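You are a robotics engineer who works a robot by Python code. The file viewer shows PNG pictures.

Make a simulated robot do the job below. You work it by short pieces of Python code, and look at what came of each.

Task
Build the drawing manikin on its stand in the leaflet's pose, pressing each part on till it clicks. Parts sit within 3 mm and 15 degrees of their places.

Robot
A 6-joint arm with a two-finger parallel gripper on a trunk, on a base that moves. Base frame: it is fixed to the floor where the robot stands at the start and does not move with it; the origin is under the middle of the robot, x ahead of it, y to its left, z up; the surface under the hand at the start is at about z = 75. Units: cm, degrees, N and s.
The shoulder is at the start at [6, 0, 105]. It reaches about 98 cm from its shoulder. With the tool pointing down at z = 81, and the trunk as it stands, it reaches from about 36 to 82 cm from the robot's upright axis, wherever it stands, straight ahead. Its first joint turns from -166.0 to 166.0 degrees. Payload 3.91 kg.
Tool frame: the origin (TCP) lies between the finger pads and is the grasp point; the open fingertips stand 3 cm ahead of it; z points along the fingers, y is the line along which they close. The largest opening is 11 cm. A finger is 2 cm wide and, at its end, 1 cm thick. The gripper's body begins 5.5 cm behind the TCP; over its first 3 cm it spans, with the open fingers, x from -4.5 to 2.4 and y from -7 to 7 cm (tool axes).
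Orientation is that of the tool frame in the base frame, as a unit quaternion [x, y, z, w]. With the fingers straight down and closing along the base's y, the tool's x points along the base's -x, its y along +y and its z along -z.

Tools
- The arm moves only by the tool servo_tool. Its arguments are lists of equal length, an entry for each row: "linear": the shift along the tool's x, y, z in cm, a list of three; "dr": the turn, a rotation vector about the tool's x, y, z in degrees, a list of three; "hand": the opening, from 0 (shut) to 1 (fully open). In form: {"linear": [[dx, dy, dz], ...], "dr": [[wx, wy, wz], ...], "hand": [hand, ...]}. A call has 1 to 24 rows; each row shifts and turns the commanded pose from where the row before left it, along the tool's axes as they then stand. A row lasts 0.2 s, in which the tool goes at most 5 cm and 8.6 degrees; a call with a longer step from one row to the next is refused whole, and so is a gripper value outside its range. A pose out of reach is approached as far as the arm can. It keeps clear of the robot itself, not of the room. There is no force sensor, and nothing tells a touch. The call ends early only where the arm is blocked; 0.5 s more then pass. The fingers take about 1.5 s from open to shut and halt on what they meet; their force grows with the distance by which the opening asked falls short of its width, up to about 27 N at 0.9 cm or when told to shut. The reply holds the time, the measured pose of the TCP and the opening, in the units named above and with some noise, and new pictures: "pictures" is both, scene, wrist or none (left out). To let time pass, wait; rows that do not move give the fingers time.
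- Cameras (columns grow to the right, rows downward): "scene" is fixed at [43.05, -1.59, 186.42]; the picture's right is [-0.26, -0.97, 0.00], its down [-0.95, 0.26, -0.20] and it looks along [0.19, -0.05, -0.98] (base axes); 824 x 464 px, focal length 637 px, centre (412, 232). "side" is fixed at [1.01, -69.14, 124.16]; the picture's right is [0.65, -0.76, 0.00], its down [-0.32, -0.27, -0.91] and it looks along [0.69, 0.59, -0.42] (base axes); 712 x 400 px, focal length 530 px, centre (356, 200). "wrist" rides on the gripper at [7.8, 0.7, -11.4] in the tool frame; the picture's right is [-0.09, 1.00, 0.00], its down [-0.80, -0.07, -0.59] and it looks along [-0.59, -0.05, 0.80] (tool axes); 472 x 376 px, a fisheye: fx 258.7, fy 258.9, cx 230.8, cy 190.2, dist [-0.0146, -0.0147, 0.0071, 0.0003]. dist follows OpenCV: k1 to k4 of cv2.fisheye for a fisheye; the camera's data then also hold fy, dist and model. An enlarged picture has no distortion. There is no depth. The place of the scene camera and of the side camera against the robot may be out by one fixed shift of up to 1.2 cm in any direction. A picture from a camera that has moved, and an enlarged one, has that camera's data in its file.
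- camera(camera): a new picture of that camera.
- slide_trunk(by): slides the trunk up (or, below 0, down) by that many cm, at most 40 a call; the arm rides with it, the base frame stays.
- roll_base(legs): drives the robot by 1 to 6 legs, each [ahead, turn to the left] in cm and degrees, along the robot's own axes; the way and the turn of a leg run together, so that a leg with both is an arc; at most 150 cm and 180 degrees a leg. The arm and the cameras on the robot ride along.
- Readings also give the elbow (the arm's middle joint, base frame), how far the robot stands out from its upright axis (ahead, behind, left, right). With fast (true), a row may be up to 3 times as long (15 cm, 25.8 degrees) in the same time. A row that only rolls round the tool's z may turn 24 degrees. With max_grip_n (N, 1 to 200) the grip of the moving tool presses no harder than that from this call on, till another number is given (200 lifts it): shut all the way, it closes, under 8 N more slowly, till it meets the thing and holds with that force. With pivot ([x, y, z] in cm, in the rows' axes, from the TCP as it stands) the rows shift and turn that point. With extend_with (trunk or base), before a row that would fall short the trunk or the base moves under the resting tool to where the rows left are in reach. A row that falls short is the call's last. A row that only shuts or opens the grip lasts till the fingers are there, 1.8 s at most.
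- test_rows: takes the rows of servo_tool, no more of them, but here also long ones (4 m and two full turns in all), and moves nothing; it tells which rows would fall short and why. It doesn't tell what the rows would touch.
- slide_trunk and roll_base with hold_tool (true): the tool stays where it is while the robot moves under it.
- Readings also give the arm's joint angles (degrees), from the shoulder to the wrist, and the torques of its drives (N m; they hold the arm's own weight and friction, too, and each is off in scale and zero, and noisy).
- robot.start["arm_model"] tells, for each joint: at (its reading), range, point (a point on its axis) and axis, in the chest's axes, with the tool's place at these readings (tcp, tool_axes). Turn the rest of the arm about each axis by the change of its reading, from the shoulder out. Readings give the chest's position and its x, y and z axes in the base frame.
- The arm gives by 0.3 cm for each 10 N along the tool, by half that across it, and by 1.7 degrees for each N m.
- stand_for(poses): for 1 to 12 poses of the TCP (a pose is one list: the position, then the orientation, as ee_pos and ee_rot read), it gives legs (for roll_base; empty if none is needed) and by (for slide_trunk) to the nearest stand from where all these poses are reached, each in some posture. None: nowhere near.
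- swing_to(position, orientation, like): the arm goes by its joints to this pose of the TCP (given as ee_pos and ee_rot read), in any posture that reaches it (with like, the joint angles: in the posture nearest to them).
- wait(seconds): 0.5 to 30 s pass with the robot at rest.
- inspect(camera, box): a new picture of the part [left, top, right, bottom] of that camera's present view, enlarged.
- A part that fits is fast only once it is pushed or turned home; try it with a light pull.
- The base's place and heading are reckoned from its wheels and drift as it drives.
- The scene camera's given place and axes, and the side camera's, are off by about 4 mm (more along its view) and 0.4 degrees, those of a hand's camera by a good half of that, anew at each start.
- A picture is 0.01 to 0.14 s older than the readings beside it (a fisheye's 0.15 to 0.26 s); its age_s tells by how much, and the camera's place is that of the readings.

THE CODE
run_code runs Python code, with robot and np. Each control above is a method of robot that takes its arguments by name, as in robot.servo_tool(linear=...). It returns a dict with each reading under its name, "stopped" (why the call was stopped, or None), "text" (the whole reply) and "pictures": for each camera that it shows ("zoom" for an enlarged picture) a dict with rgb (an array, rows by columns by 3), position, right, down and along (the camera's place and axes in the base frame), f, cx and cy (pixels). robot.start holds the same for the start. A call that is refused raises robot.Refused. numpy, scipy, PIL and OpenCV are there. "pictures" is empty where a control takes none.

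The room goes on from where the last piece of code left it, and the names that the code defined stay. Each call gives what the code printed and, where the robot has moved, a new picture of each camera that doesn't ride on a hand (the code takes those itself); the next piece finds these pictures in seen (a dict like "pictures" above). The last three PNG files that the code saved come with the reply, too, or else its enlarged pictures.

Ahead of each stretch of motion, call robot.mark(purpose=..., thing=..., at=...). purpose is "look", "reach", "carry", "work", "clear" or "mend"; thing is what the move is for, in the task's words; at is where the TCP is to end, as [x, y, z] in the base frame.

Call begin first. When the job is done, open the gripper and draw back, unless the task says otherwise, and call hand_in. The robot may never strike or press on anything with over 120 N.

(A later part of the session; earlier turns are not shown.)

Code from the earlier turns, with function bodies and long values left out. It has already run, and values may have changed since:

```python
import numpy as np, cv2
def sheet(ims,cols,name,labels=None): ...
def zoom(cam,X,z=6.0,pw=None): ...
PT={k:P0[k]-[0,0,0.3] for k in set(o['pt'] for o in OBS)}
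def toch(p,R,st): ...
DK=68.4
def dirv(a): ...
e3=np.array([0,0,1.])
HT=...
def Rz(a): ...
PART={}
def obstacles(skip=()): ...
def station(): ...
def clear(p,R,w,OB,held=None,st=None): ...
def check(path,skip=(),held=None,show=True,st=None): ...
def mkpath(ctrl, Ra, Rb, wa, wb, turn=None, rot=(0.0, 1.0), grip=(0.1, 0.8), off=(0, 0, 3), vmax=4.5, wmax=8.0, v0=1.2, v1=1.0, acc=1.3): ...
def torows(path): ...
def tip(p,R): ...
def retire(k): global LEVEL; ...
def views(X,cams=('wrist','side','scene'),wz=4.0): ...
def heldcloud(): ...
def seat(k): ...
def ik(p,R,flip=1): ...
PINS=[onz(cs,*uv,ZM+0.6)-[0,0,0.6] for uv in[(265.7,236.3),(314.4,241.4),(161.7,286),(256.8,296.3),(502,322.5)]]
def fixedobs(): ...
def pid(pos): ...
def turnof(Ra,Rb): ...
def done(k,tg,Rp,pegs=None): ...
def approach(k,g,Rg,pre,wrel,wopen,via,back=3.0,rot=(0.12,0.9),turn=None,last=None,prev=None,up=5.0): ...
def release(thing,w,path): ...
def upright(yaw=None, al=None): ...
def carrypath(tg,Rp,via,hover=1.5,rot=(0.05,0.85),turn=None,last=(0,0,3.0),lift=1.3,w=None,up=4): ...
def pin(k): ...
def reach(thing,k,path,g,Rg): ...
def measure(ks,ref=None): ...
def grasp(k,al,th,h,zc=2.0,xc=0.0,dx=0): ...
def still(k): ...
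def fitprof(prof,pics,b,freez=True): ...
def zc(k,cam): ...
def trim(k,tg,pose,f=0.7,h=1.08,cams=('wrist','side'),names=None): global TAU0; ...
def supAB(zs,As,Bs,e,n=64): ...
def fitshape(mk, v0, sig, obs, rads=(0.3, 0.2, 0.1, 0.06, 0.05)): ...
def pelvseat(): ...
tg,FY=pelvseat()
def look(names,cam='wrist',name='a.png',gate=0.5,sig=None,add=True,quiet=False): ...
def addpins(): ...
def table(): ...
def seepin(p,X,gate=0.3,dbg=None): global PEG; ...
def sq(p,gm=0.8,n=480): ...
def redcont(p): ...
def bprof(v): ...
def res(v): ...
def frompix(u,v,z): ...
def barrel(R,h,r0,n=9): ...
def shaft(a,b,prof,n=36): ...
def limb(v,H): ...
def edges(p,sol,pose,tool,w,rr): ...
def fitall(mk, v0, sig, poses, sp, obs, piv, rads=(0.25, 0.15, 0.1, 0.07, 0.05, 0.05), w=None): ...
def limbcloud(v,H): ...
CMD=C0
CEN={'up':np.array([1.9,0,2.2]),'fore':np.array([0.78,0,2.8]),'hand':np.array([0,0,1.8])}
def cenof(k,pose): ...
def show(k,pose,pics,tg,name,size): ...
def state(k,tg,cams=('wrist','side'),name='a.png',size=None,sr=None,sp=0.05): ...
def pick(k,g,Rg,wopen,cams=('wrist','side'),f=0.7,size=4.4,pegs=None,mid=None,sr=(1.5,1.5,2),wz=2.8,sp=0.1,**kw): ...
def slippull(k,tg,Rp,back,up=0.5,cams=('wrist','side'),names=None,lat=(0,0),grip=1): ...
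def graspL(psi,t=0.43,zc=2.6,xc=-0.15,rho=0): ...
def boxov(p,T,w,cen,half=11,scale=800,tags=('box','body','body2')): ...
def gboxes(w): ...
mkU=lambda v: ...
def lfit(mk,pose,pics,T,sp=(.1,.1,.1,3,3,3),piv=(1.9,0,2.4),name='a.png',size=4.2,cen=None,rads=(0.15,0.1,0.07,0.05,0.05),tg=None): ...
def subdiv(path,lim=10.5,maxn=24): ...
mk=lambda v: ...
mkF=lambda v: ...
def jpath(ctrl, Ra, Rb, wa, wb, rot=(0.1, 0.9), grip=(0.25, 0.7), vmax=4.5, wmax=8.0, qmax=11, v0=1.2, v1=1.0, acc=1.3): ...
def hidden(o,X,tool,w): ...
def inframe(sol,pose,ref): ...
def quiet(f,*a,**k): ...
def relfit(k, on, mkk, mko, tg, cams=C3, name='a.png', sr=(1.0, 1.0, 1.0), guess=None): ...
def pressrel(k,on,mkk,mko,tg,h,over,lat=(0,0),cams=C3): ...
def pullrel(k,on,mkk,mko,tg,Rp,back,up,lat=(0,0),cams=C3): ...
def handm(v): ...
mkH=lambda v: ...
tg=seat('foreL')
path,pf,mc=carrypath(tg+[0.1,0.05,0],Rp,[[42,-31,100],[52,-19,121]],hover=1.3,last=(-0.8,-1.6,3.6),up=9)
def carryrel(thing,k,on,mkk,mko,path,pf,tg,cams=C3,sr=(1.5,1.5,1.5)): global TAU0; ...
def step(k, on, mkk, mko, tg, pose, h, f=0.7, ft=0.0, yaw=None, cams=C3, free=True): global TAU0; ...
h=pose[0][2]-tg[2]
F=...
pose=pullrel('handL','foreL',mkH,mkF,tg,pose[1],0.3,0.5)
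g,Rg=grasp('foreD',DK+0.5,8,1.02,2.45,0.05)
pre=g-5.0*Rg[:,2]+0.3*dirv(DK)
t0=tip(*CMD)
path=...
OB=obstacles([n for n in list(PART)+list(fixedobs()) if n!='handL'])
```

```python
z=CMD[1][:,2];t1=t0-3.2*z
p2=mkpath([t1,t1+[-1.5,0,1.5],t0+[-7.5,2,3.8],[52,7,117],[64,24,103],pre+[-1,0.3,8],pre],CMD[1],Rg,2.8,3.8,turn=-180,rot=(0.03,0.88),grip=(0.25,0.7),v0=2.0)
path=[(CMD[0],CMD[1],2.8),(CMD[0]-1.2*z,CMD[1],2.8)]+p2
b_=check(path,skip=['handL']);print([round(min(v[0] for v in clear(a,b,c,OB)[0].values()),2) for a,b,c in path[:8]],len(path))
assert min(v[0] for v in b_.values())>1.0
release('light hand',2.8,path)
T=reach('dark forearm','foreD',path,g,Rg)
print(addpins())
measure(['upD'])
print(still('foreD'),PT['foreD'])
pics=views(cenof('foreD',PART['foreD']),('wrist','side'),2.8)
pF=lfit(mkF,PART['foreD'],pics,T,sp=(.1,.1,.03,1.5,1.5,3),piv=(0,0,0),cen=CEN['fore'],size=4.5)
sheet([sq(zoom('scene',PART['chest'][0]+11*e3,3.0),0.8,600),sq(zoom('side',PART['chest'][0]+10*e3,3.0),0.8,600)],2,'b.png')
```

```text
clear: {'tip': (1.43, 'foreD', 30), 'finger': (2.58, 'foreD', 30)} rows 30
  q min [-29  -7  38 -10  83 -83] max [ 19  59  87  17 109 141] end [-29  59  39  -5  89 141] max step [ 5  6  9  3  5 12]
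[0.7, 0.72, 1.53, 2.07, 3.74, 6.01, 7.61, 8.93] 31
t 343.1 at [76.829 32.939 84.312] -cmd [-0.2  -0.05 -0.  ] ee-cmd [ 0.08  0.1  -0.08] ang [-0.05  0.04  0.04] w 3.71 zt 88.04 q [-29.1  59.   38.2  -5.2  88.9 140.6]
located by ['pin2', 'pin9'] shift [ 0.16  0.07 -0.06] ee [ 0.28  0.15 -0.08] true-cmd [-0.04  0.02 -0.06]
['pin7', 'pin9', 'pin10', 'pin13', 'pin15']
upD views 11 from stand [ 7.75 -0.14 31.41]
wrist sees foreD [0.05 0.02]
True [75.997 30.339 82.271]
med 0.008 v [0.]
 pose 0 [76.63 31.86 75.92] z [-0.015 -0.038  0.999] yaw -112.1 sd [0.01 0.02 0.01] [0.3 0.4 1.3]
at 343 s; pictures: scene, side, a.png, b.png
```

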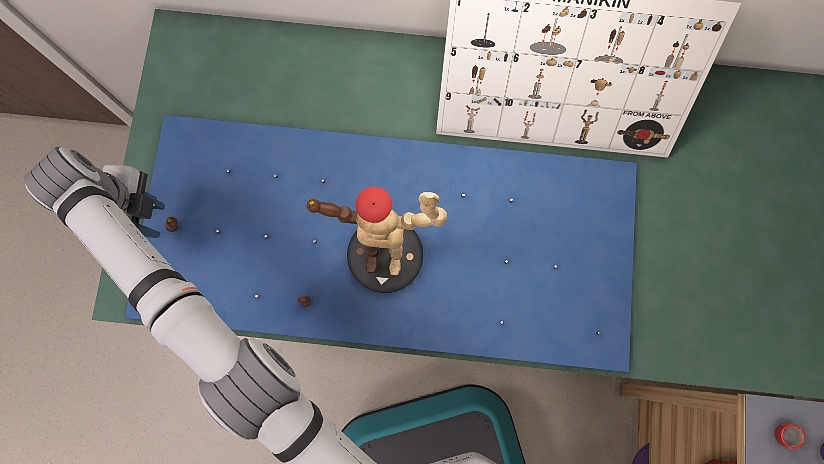

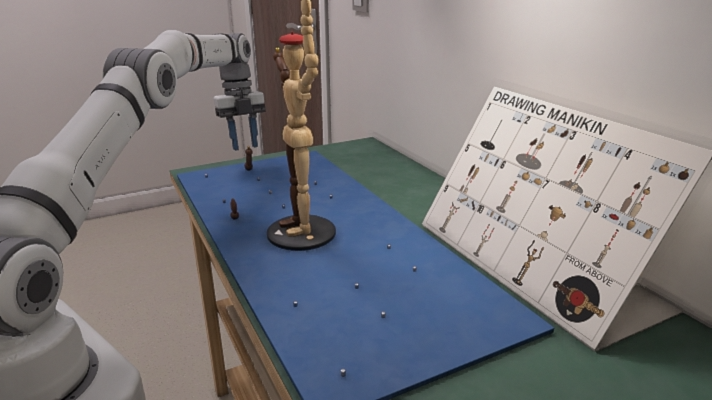

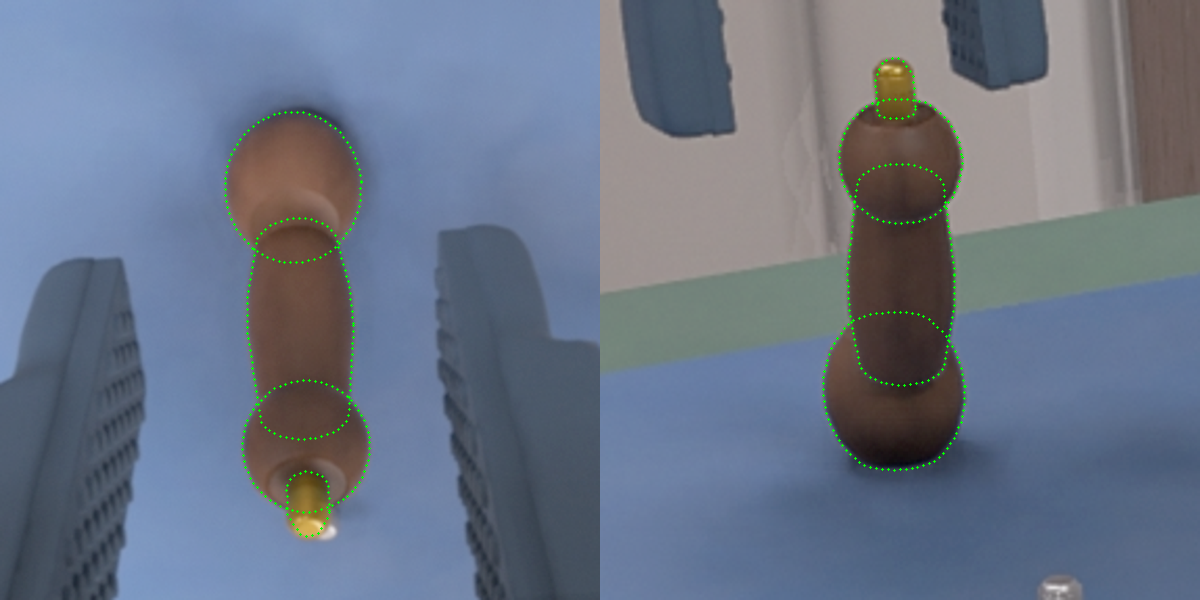

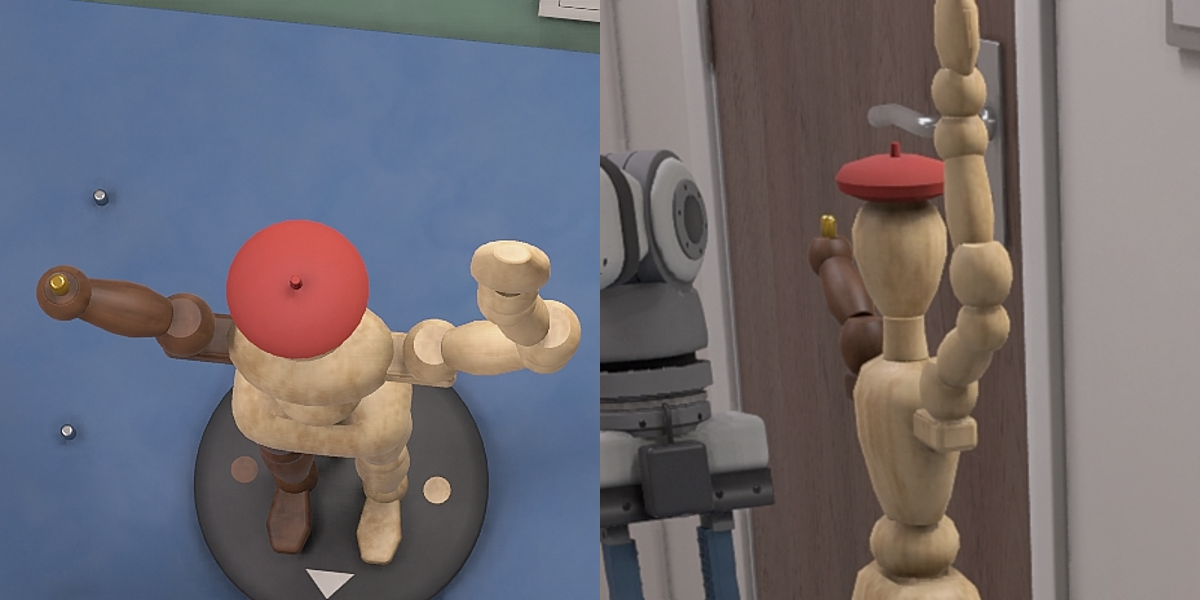

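```python
PART['foreD']=pF
g,Rg=grasp('foreD',DK,8,1.03,2.45,0.05);bpin=pin('foreD')
T=pick('foreD',g+0.02*e3,Rg,3.8,sr=(1.2,1.2,1.5),f=0.6)
PINS.append(bpin);print('tip',tip(*T)-g)
CMD[0]=CMD[0]+0.4*(T[0]-CMD[0])
tg=seat('upD');Rp=Rz(FY+180)
path,pf,mc=carrypath(tg+[0.1,0,0],Rp,[[73,27,97],[68,13,115]],hover=1.4,last=(0.6,1.6,3.6),up=8)
print(np.array([np.r_[tip(a,b),ik(*toch(a,b,station()))] for a,b,c in path]).round().astype(int),mc)
```

```text
t 345.5 at [76.6   31.884 79.331] -cmd [-0.12 -0.21 -0.07] ee-cmd [-0.02 -0.25 -0.04] ang [-0.04  0.05  0.09] w 2.0 zt 88.04 q [-28.4  58.   47.7  -5.3  80.5 141.2]
located by ['pin2'] shift [ 0.06 -0.06  0.02] ee [ 0.1  -0.04  0.03] true-cmd [-0.07 -0.27 -0.05]
foreD fit base [76.713 31.904 75.929] shift [0.081 0.044 0.013] turn [-0.1  0.2  0.4] tilt [-0.7 -2.1] yaw -111.8 sd [0.02 0.02 0.02] [0.5 0.6 1.3] med|e| 0.009
in hand [0.571 0.025 3.374]
tip [-0.068 -0.268 -0.028]
clear: {'tip': (1.24, 'upD', 14), 'finger': (3.44, 'pins', 0), 'held': (0.59, 'pins', 0)} rows 14
  q min [-29  19  41  -9  82 118] max [ -9  57  62  -5 114 141] end [ -9  19  62  -9 103 118] max step [3 5 7 1 4 3]
clear: {'tip': (0.54, 'upD', 0), 'finger': (2.14, 'upD', 0)} rows 1
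  q min [ -9  19  65  -9 101 119] max [ -9  19  65  -9 101 119] end [ -9  19  65  -9 101 119] max step [0 0 0 0 0 0]
  lean [68.7 10.2]
[[ 77  32  76 -29  58  48  -5  80 141]
 [ 77  32  78 -29  57  47  -5  82 141]
 [ 76  32  80 -28  57  45  -5  85 141]
 [ 76  31  84 -28  55  43  -5  89 140]
 [ 76  30  88 -28  52  41  -5  93 140]
 [ 75  29  92 -27  49  42  -6  96 139]
 [ 74  27  95 -26  45  42  -6  99 137]
 [ 73  25  99 -25  42  43  -6 101 136]
 [ 72  22 102 -24  39  43  -7 105 134]
 [ 71  20 106 -22  37  42  -7 108 132]
 [ 69  17 109 -20  35  41  -8 111 129]
 [ 68  14 111 -18  32  41  -9 113 126]
 [ 67  10 113 -15  28  44  -9 114 123]
 [ 66   7 113 -11  24  51  -9 111 120]
 [ 65   5 112  -9  21  58  -9 106 119]
 [ 65   4 111  -9  19  62  -9 103 118]] 0.5912936927943012
at 346 s; pictures: scene, side, a.png
```

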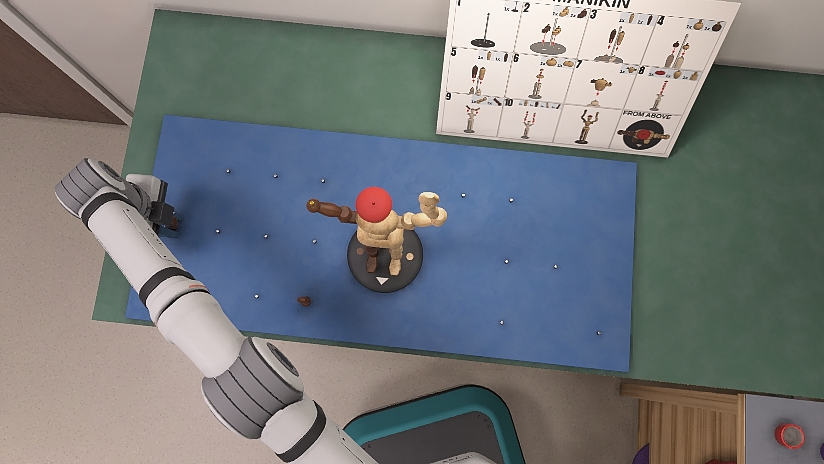

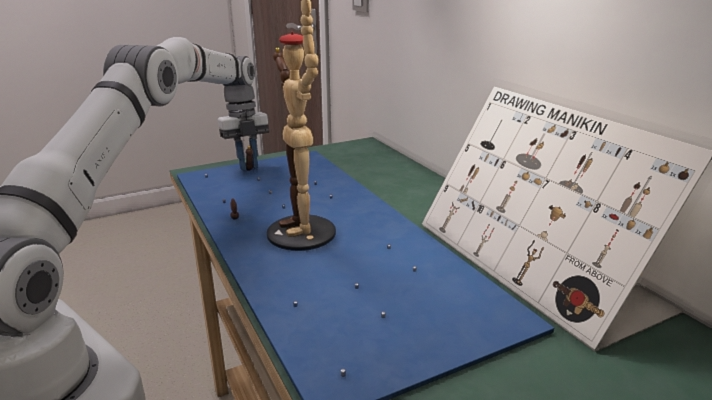

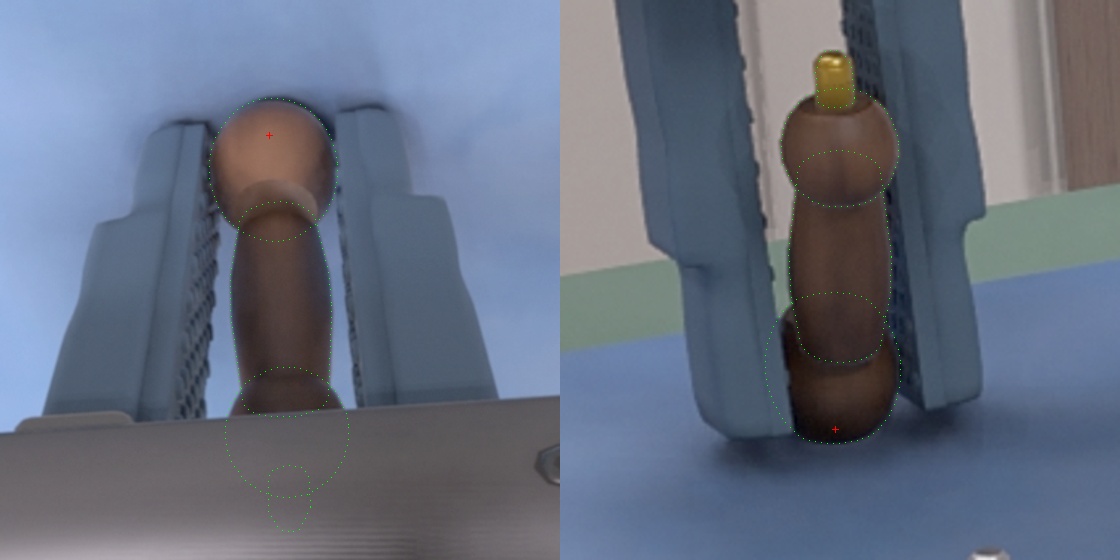

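```python
path,pf,mc=carrypath(tg+[0.1,0,0],Rp,[[70,25,96],[63.5,11,113]],hover=1.4,last=(-0.2,1.4,3.2),up=8)
qs=np.array([ik(*toch(a,b,station())) for a,b,c in path]);OB=obstacles();print([round(min(v[0] for v in clear(a,b,2.0,OB,heldcloud())[0].values()),2) for a,b,c in path[-6:]])
lin,dr,h=torows(path);r=robot.test_rows(linear=lin,dr=dr,hand=h);print(r['text'])
assert qs[:,4].max()<111.5 and mc>0.5 and 'every row' in r['text']
pose,T=carryrel('dark forearm','foreD','upD',mkF,mkU,path,pf,tg)
```

```text
clear: {'tip': (1.24, 'upD', 13), 'finger': (3.44, 'pins', 0), 'held': (0.59, 'pins', 0)} rows 13
  q min [-29  19  45  -9  82 118] max [ -9  57  62  -5 108 141] end [ -9  19  62  -9 103 118] max step [4 5 4 1 3 4]
clear: {'tip': (0.54, 'upD', 0), 'finger': (2.14, 'upD', 0)} rows 1
  q min [ -9  19  65  -9 101 119] max [ -9  19  65  -9 101 119] end [ -9  19  65  -9 101 119] max step [0 0 0 0 0 0]
  lean [68.7 10.2]
[10.38, 7.59, 5.11, 3.72, 1.94, 0.74]
every row is in reach
t 349.3 at [ 64.714   4.225 113.41 ] -cmd [-0.28 -0.35 -0.15] ee-cmd [-0.1  -0.43 -0.29] ang [ 0.15  0.02 -0.08] w 2.0 zt 88.04 q [ -8.2  19.1  62.8  -9.  102.8 118. ]
located by ['pin1', 'pin6', 'pin8', 'upD'] shift [ 0.07 -0.05 -0.09] ee [ 0.19 -0.07 -0.14] true-cmd [-0.22 -0.41 -0.23]
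shifts {'wrist': array([ 0.01, -0.01, -0.01]), 'side': array([ 0.03, -0.03, -0.04])} hand says [-0.13 -0.39  1.18] REL [-0.1  -0.37  1.27] tilt [0.3 1.5] yaw -111.4
in hand [0.574 0.044 3.277]
at 349 s; pictures: scene, side, a.png
```

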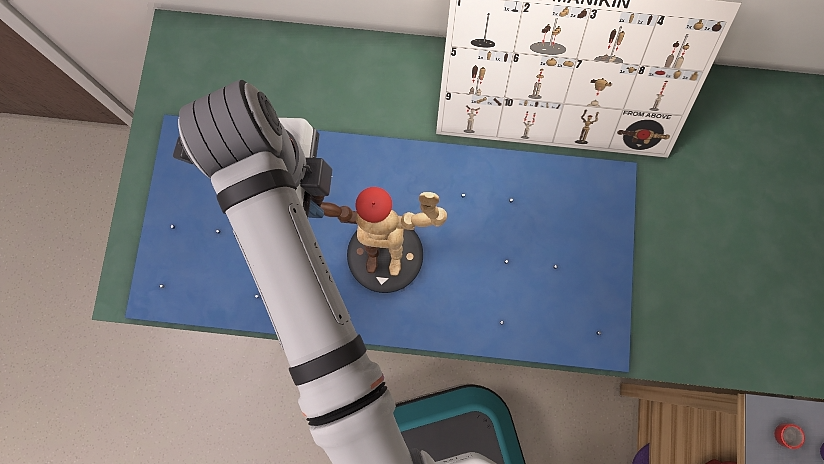

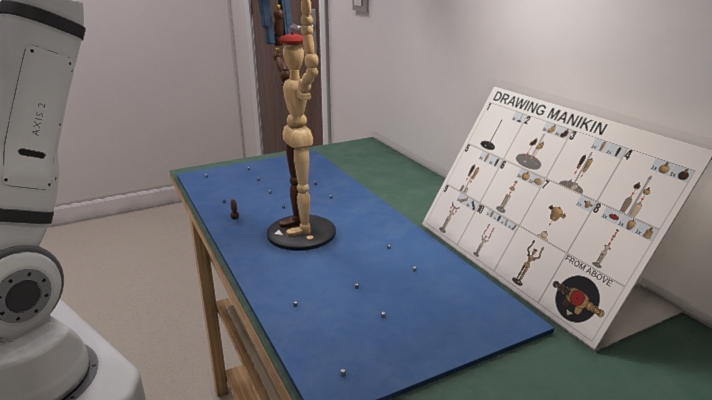

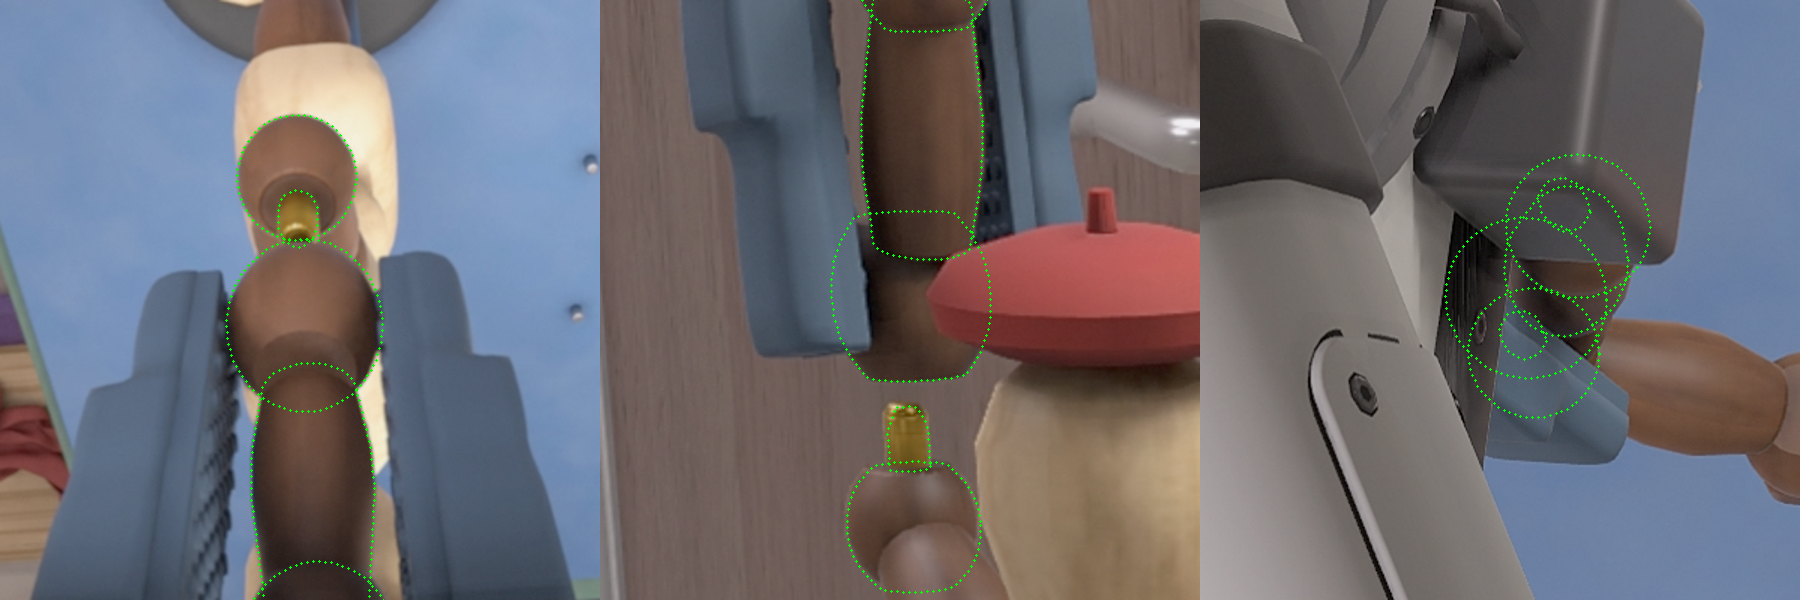

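```python
pose,F=step('foreD','upD',mkF,mkU,tg,pose,1.02,f=0.75,ft=0.4,yaw=FY+180)
```

```text
t 350.4 at [ 64.867   4.594 113.226] -cmd [-0.2  -0.23 -0.08] ee-cmd [ 0.05 -0.3  -0.14] ang [ 0.07  0.04 -0.04] w 2.0 zt 88.04 q [ -8.4  19.4  62.6  -8.5 102.6 118.3]
  res 615 pin6 wrist [-0.026 -0.054]
located by ['pin1', 'pin6', 'pin8', 'pin11', 'pin12'] shift [ 0.19 -0.08 -0.06] ee [ 0.25 -0.07 -0.07] true-cmd [-0.01 -0.31 -0.14]
F [ 0.4 -0.1 -0.7]
shifts {'wrist': array([ 0.03, -0.04, -0.03]), 'side': array([ 0.03, -0.02, -0.01])} hand says [0.16 0.03 1.14] REL [ 0.13 -0.03  1.06] tilt [0.2 1.2] yaw -111.3
in hand [0.525 0.039 3.365]
at 350 s; pictures: scene, side, a.png
```

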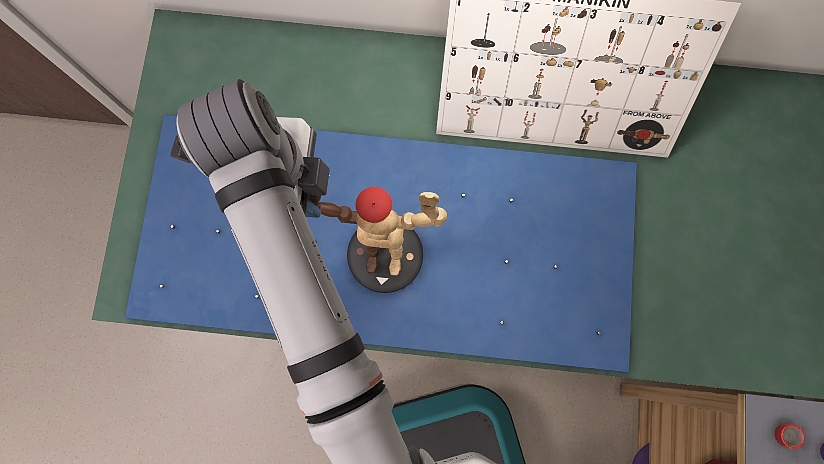

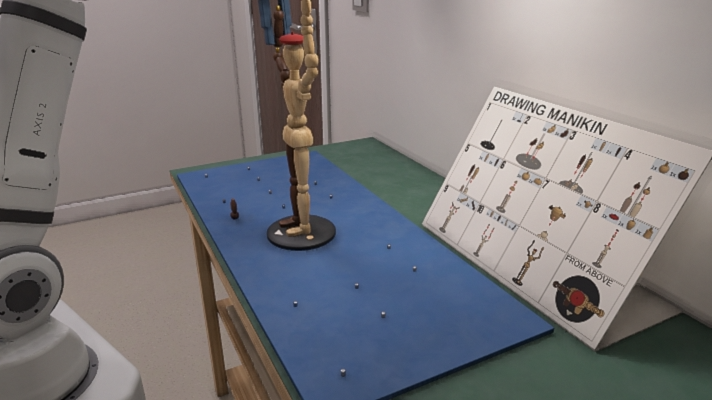

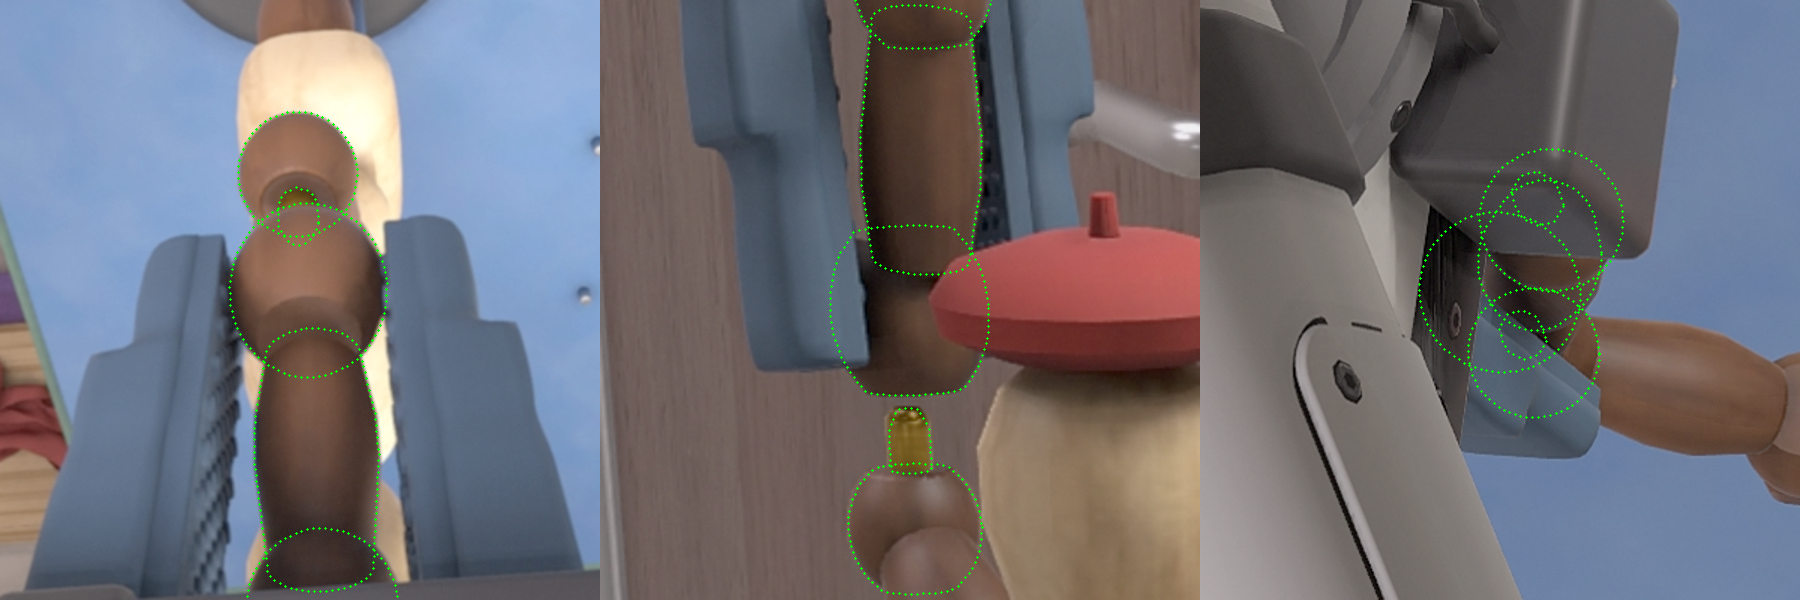

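```python
pose,F=step('foreD','upD',mkF,mkU,tg,pose,0.42,f=0.85,free=False);h=pose[0][2]-tg[2]
if h<0.56 and F[2]<2.5 and np.hypot(*(pose[0]-tg)[:2])<0.13:
    robot.mark(purpose='work',thing='dark forearm',at=pf.round(2).tolist())
    pose,F=pressrel('foreD','upD',mkF,mkU,tg,h,0.4)
```

```text
t 351.7 at [ 64.981   4.663 112.571] -cmd [ 0.02 -0.19 -0.09] ee-cmd [ 0.09 -0.16 -0.21] ang [ 0.07 -0.03 -0.02] w 2.0 zt 88.04 q [ -8.5  19.1  64.1  -8.4 101.4 118.7]
located by ['pin1', 'pin6', 'pin8', 'pin11', 'pin12'] shift [-0.03 -0.03 -0.07] ee [ 0.07  0.03 -0.12] true-cmd [-0.01 -0.22 -0.17]
F [-0.5 -0.1  0.6]
shifts {'wrist': array([ 0.03, -0.03, -0.02]), 'side': array([ 0.03, -0.03, -0.01])} hand says [0.03 0.08 0.38] REL [0.04 0.08 0.41] tilt [0.3 1.4] yaw -111.2
in hand [0.527 0.043 3.335]
t 352.9 at [ 64.855   4.663 112.09 ] -cmd [-0.1  -0.19  0.24] ee-cmd [0.11 0.08 0.22] ang [ 0.13 -0.35 -0.03] w 2.0 zt 88.05 q [ -8.6  18.8  65.3  -8.3 100.2 118.9]
located by ['pin1', 'pin6', 'pin8', 'pin11', 'pin12'] shift [ 0.07  0.11 -0.04] ee [ 0.21  0.27 -0.02] true-cmd [-0.03 -0.07  0.2 ]
pressed F [0.5 0.7 6.2]
shifts {'wrist': array([ 0.02,  0.14, -0.09]), 'side': array([-0.03,  0.01, -0.07])} hand says [0.04 0.06 0.03] REL [ 0.02  0.03 -0.  ] tilt [0.  1.1] yaw -111.1
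at 353 s; pictures: scene, side, a.png, b.png
```

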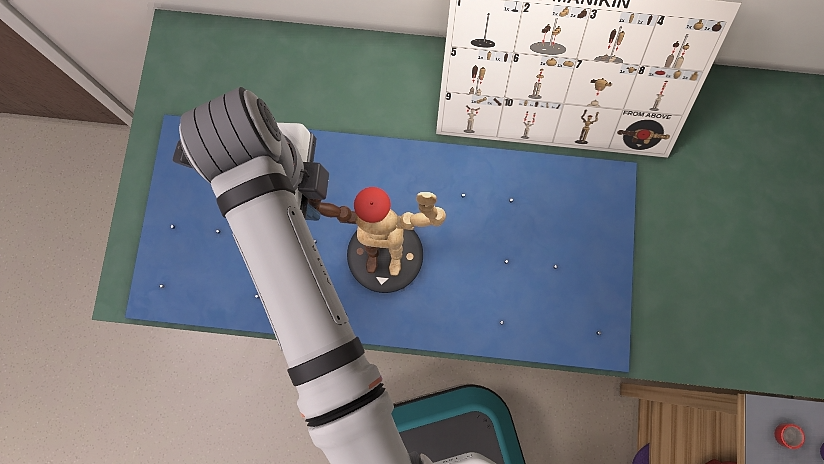

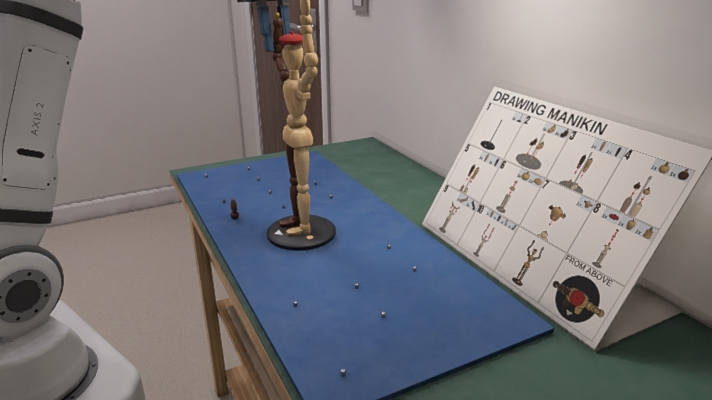

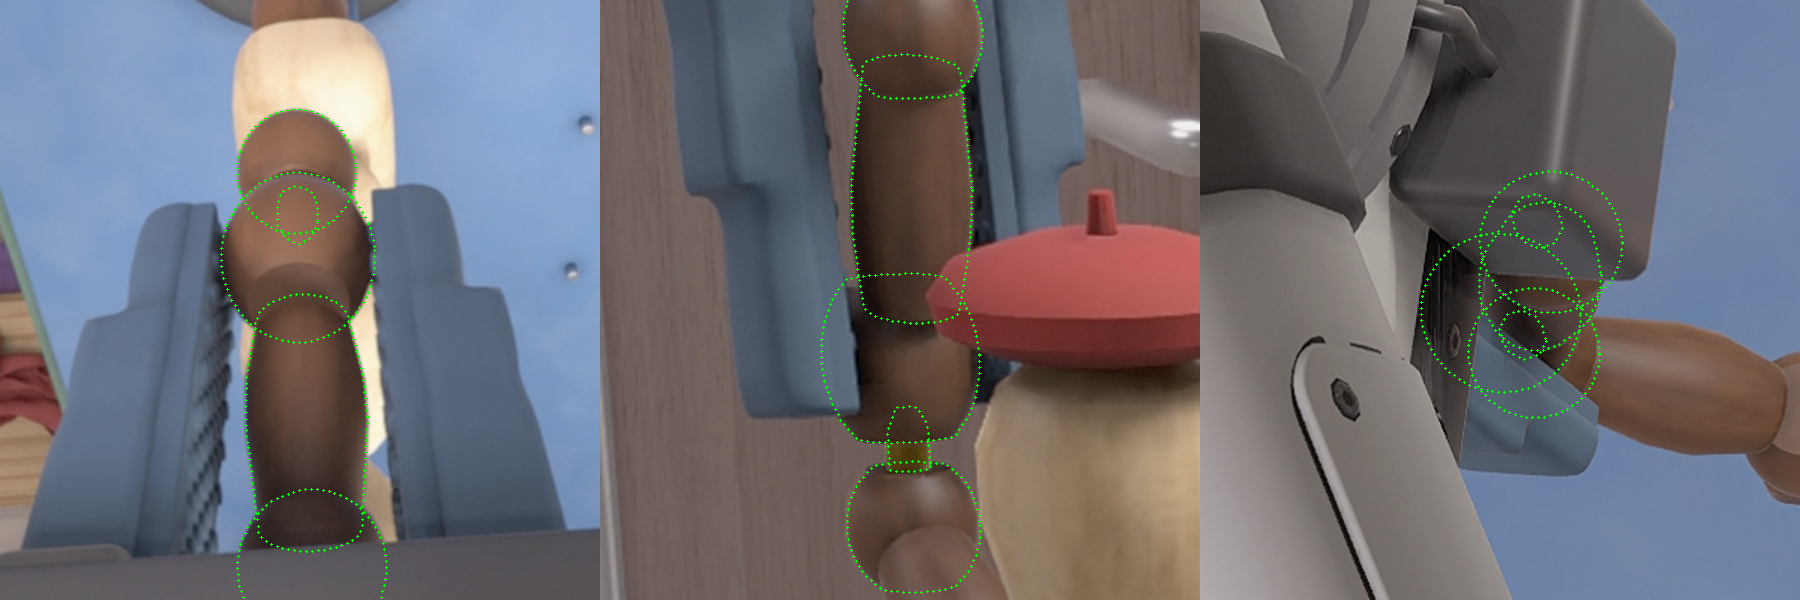

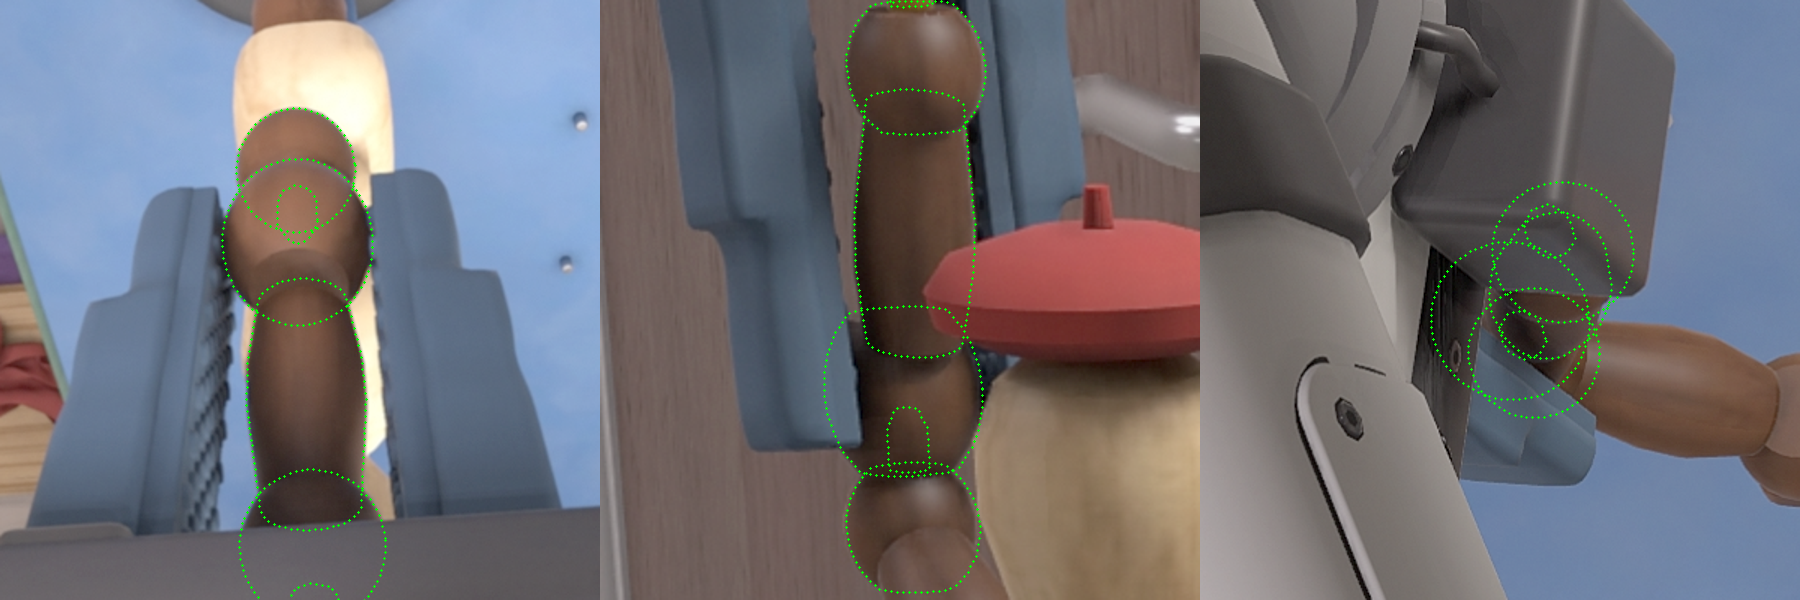

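```python
pose=pullrel('foreD','upD',mkF,mkU,tg,pose[1],0.4,0.42)
```

```text
t 355.3 at [ 64.844   4.752 112.619] -cmd [-0.11 -0.1  -0.05] ee-cmd [ 0.14 -0.16 -0.06] ang [ 0.42  0.25 -0.13] w 2.07 zt 88.04 q [ -8.4  19.3  63.7  -8.1 101.8 118.6]
located by ['pin1', 'pin6', 'pin8', 'pin11', 'pin12'] shift [ 0.18 -0.13  0.01] ee [ 0.26 -0.06 -0.01] true-cmd [ 0.07 -0.23 -0.05]
pull F [-0.  -0.3 -1. ] fingers say [0.12 0.06 0.52]
shifts {'wrist': array([ 0.03, -0.1 ,  0.03]), 'side': array([ 0.05, -0.04,  0.02])} hand says [0.   0.   0.06] REL [ 0.   -0.02  0.01] tilt [0.2 0.6] yaw -111.1
at 355 s; pictures: scene, side, a.png
```

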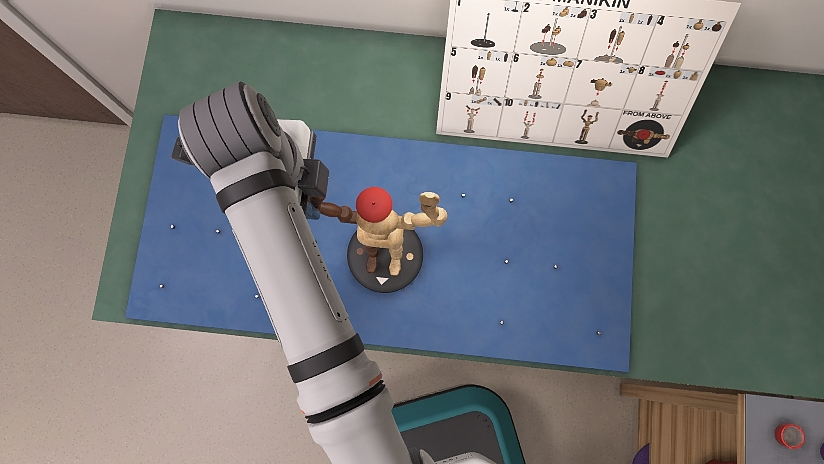

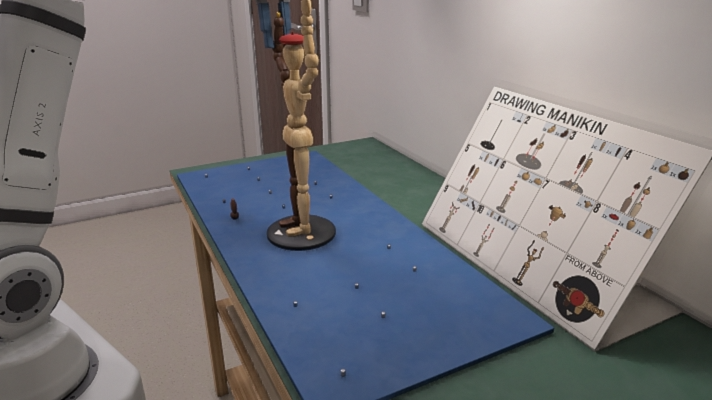

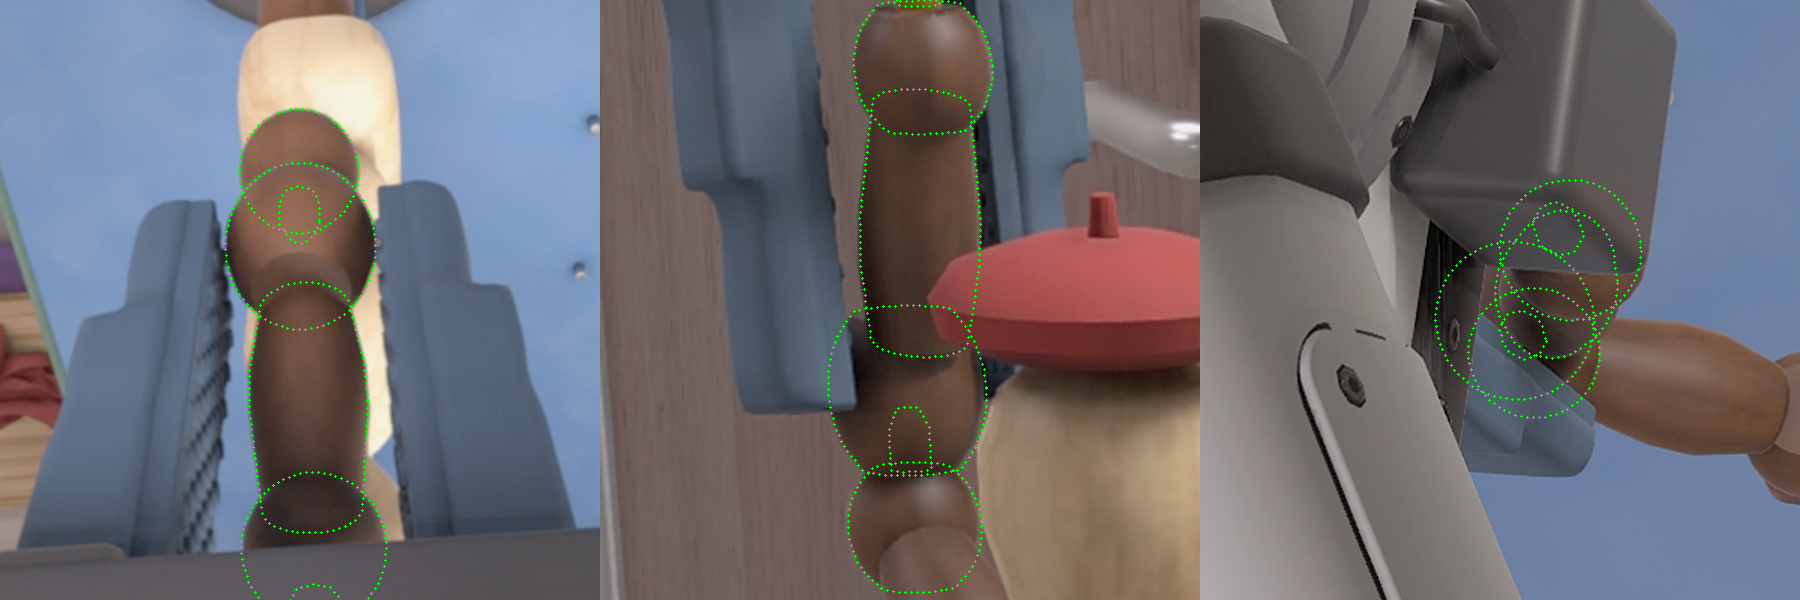

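```python
done('foreD',tg+[0.02,-0.02,0.0],Rz(FY+180),pegs={'foreD':(1.38,HT['fore'])})
retire('upD');del PT['upD']
g,Rg=grasp('handD',DK-0.5,-4,2.8,2.1,0.0);pre=g-3.6*Rg[:,2]+0.3*e3
t0=tip(*CMD);print(t0,g,pre);u=dirv(DK)
ctrl=[t0,t0+2.5*u+1.2*e3,t0+7*u+[-2,0,0.5],[59,15,98],pre+[-0.3,0.8,6],pre]
path=mkpath(ctrl,CMD[1],Rg,3.4,3.0,rot=(0.25,0.9),grip=(0.25,0.7))
check(path,skip=['foreD']);check(mkpath([pre,g],Rg,Rg,3.0,3.0))
print(np.array([np.r_[tip(a,b),ik(*toch(a,b,station()))] for a,b,c in path]).round().astype(int))
OB=obstacles([n for n in list(PART)+list(fixedobs()) if n!='foreD']);print([round(min(v[0] for v in clear(a,b,c,OB)[0].values()),2) for a,b,c in path])
```

```text
[ 64.774   4.381 109.714] [57.694 12.518 77.823] [57.6   12.286 81.714]
clear: {'tip': (1.4, 'upD', 0), 'finger': (2.94, 'upD', 0), 'body': (4.63, 'upD', 6), 'body2': (4.39, 'upD', 6), 'wrist': (3.44, 'upD', 9), 'arm': (4.94, 'upD', 9)} rows 10
  q min [-18  10  61  -9  48 119] max [ -9  21 116   4 104 131] end [-14  14 116   4  48 123] max step [ 3  3 10  3  9  4]
clear: {'tip': (0.88, 'handD', 3), 'finger': (1.17, 'handD', 3), 'wrist': (3.56, 'upD', 0)} rows 3
  q min [-14  14 116   4  42 123] max [-14  18 118   5  48 123] end [-14  18 118   5  42 123] max step [0 2 1 0 2 0]
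[[ 65   4 110  -9  19  64  -9 102 119]
 [ 65   6 110 -10  21  61  -8 104 120]
 [ 65   9 110 -14  21  61  -8 103 123]
 [ 64  12 107 -17  19  69  -8  98 127]
 [ 62  13 103 -18  15  80  -6  90 130]
 [ 60  14  99 -18  12  90  -3  81 131]
 [ 59  14  95 -18  11  99  -1  71 130]
 [ 58  13  90 -16  10 106   2  62 128]
 [ 58  13  86 -15  11 112   4  55 125]
 [ 58  12  83 -14  13 115   4  50 124]
 [ 58  12  82 -14  14 116   4  48 123]]
[0.56, 0.63, 2.27, 4.47, 4.69, 4.49, 4.45, 4.57, 3.48, 3.67, 4.02]
at 355 s; pictures: none, as the robot has not moved
```

```python
release('dark forearm',3.4,path)
T=reach('dark hand','handD',path,g,Rg)
print(addpins())
measure(['foreD'])
pics=views(cenof('handD',PART['handD']),('wrist','side'),3.3)
pH=lfit(mkH,PART['handD'],pics,T,sp=(.15,.15,.03,0.7,0.7,3),piv=(0,0,0),cen=CEN['hand'],size=3.6)
sheet([sq(zoom('scene',PART['chest'][0]+11*e3,3.0),0.8,600),sq(zoom('side',PART['chest'][0]+10*e3,3.0),0.8,600)],2,'b.png')
```

```text
t 359.1 at [57.438 11.889 84.83 ] -cmd [-0.08 -0.2   0.12] ee-cmd [ 0.11 -0.01  0.06] ang [-0.    0.15  0.08] w 3.0 zt 88.04 q [-13.9  14.3 115.2   4.2  48.3 123.3]
located by ['pin0', 'pin3', 'pin5', 'pin11', 'pin12'] shift [ 0.08  0.07 -0.03] ee [ 0.19  0.19 -0.06] true-cmd [-0.   -0.13  0.09]
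['pin7', 'pin9', 'pin10', 'pin13', 'pin15']
  res 639 pin19 scene [-0.02   0.072]
  res 640 pin19 side [ 0.092 -0.009]
foreD views 2 from stand [ 6.34 -0.15 37.42]
med 0.007 v [0.]
 pose 0 [57.69 12.48 75.91] z [-0.002 -0.001  1.   ] yaw 67.2 sd [0.01 0.02 0.01] [0.4 0.3 1.5]
at 359 s; pictures: scene, side, a.png, b.png
```

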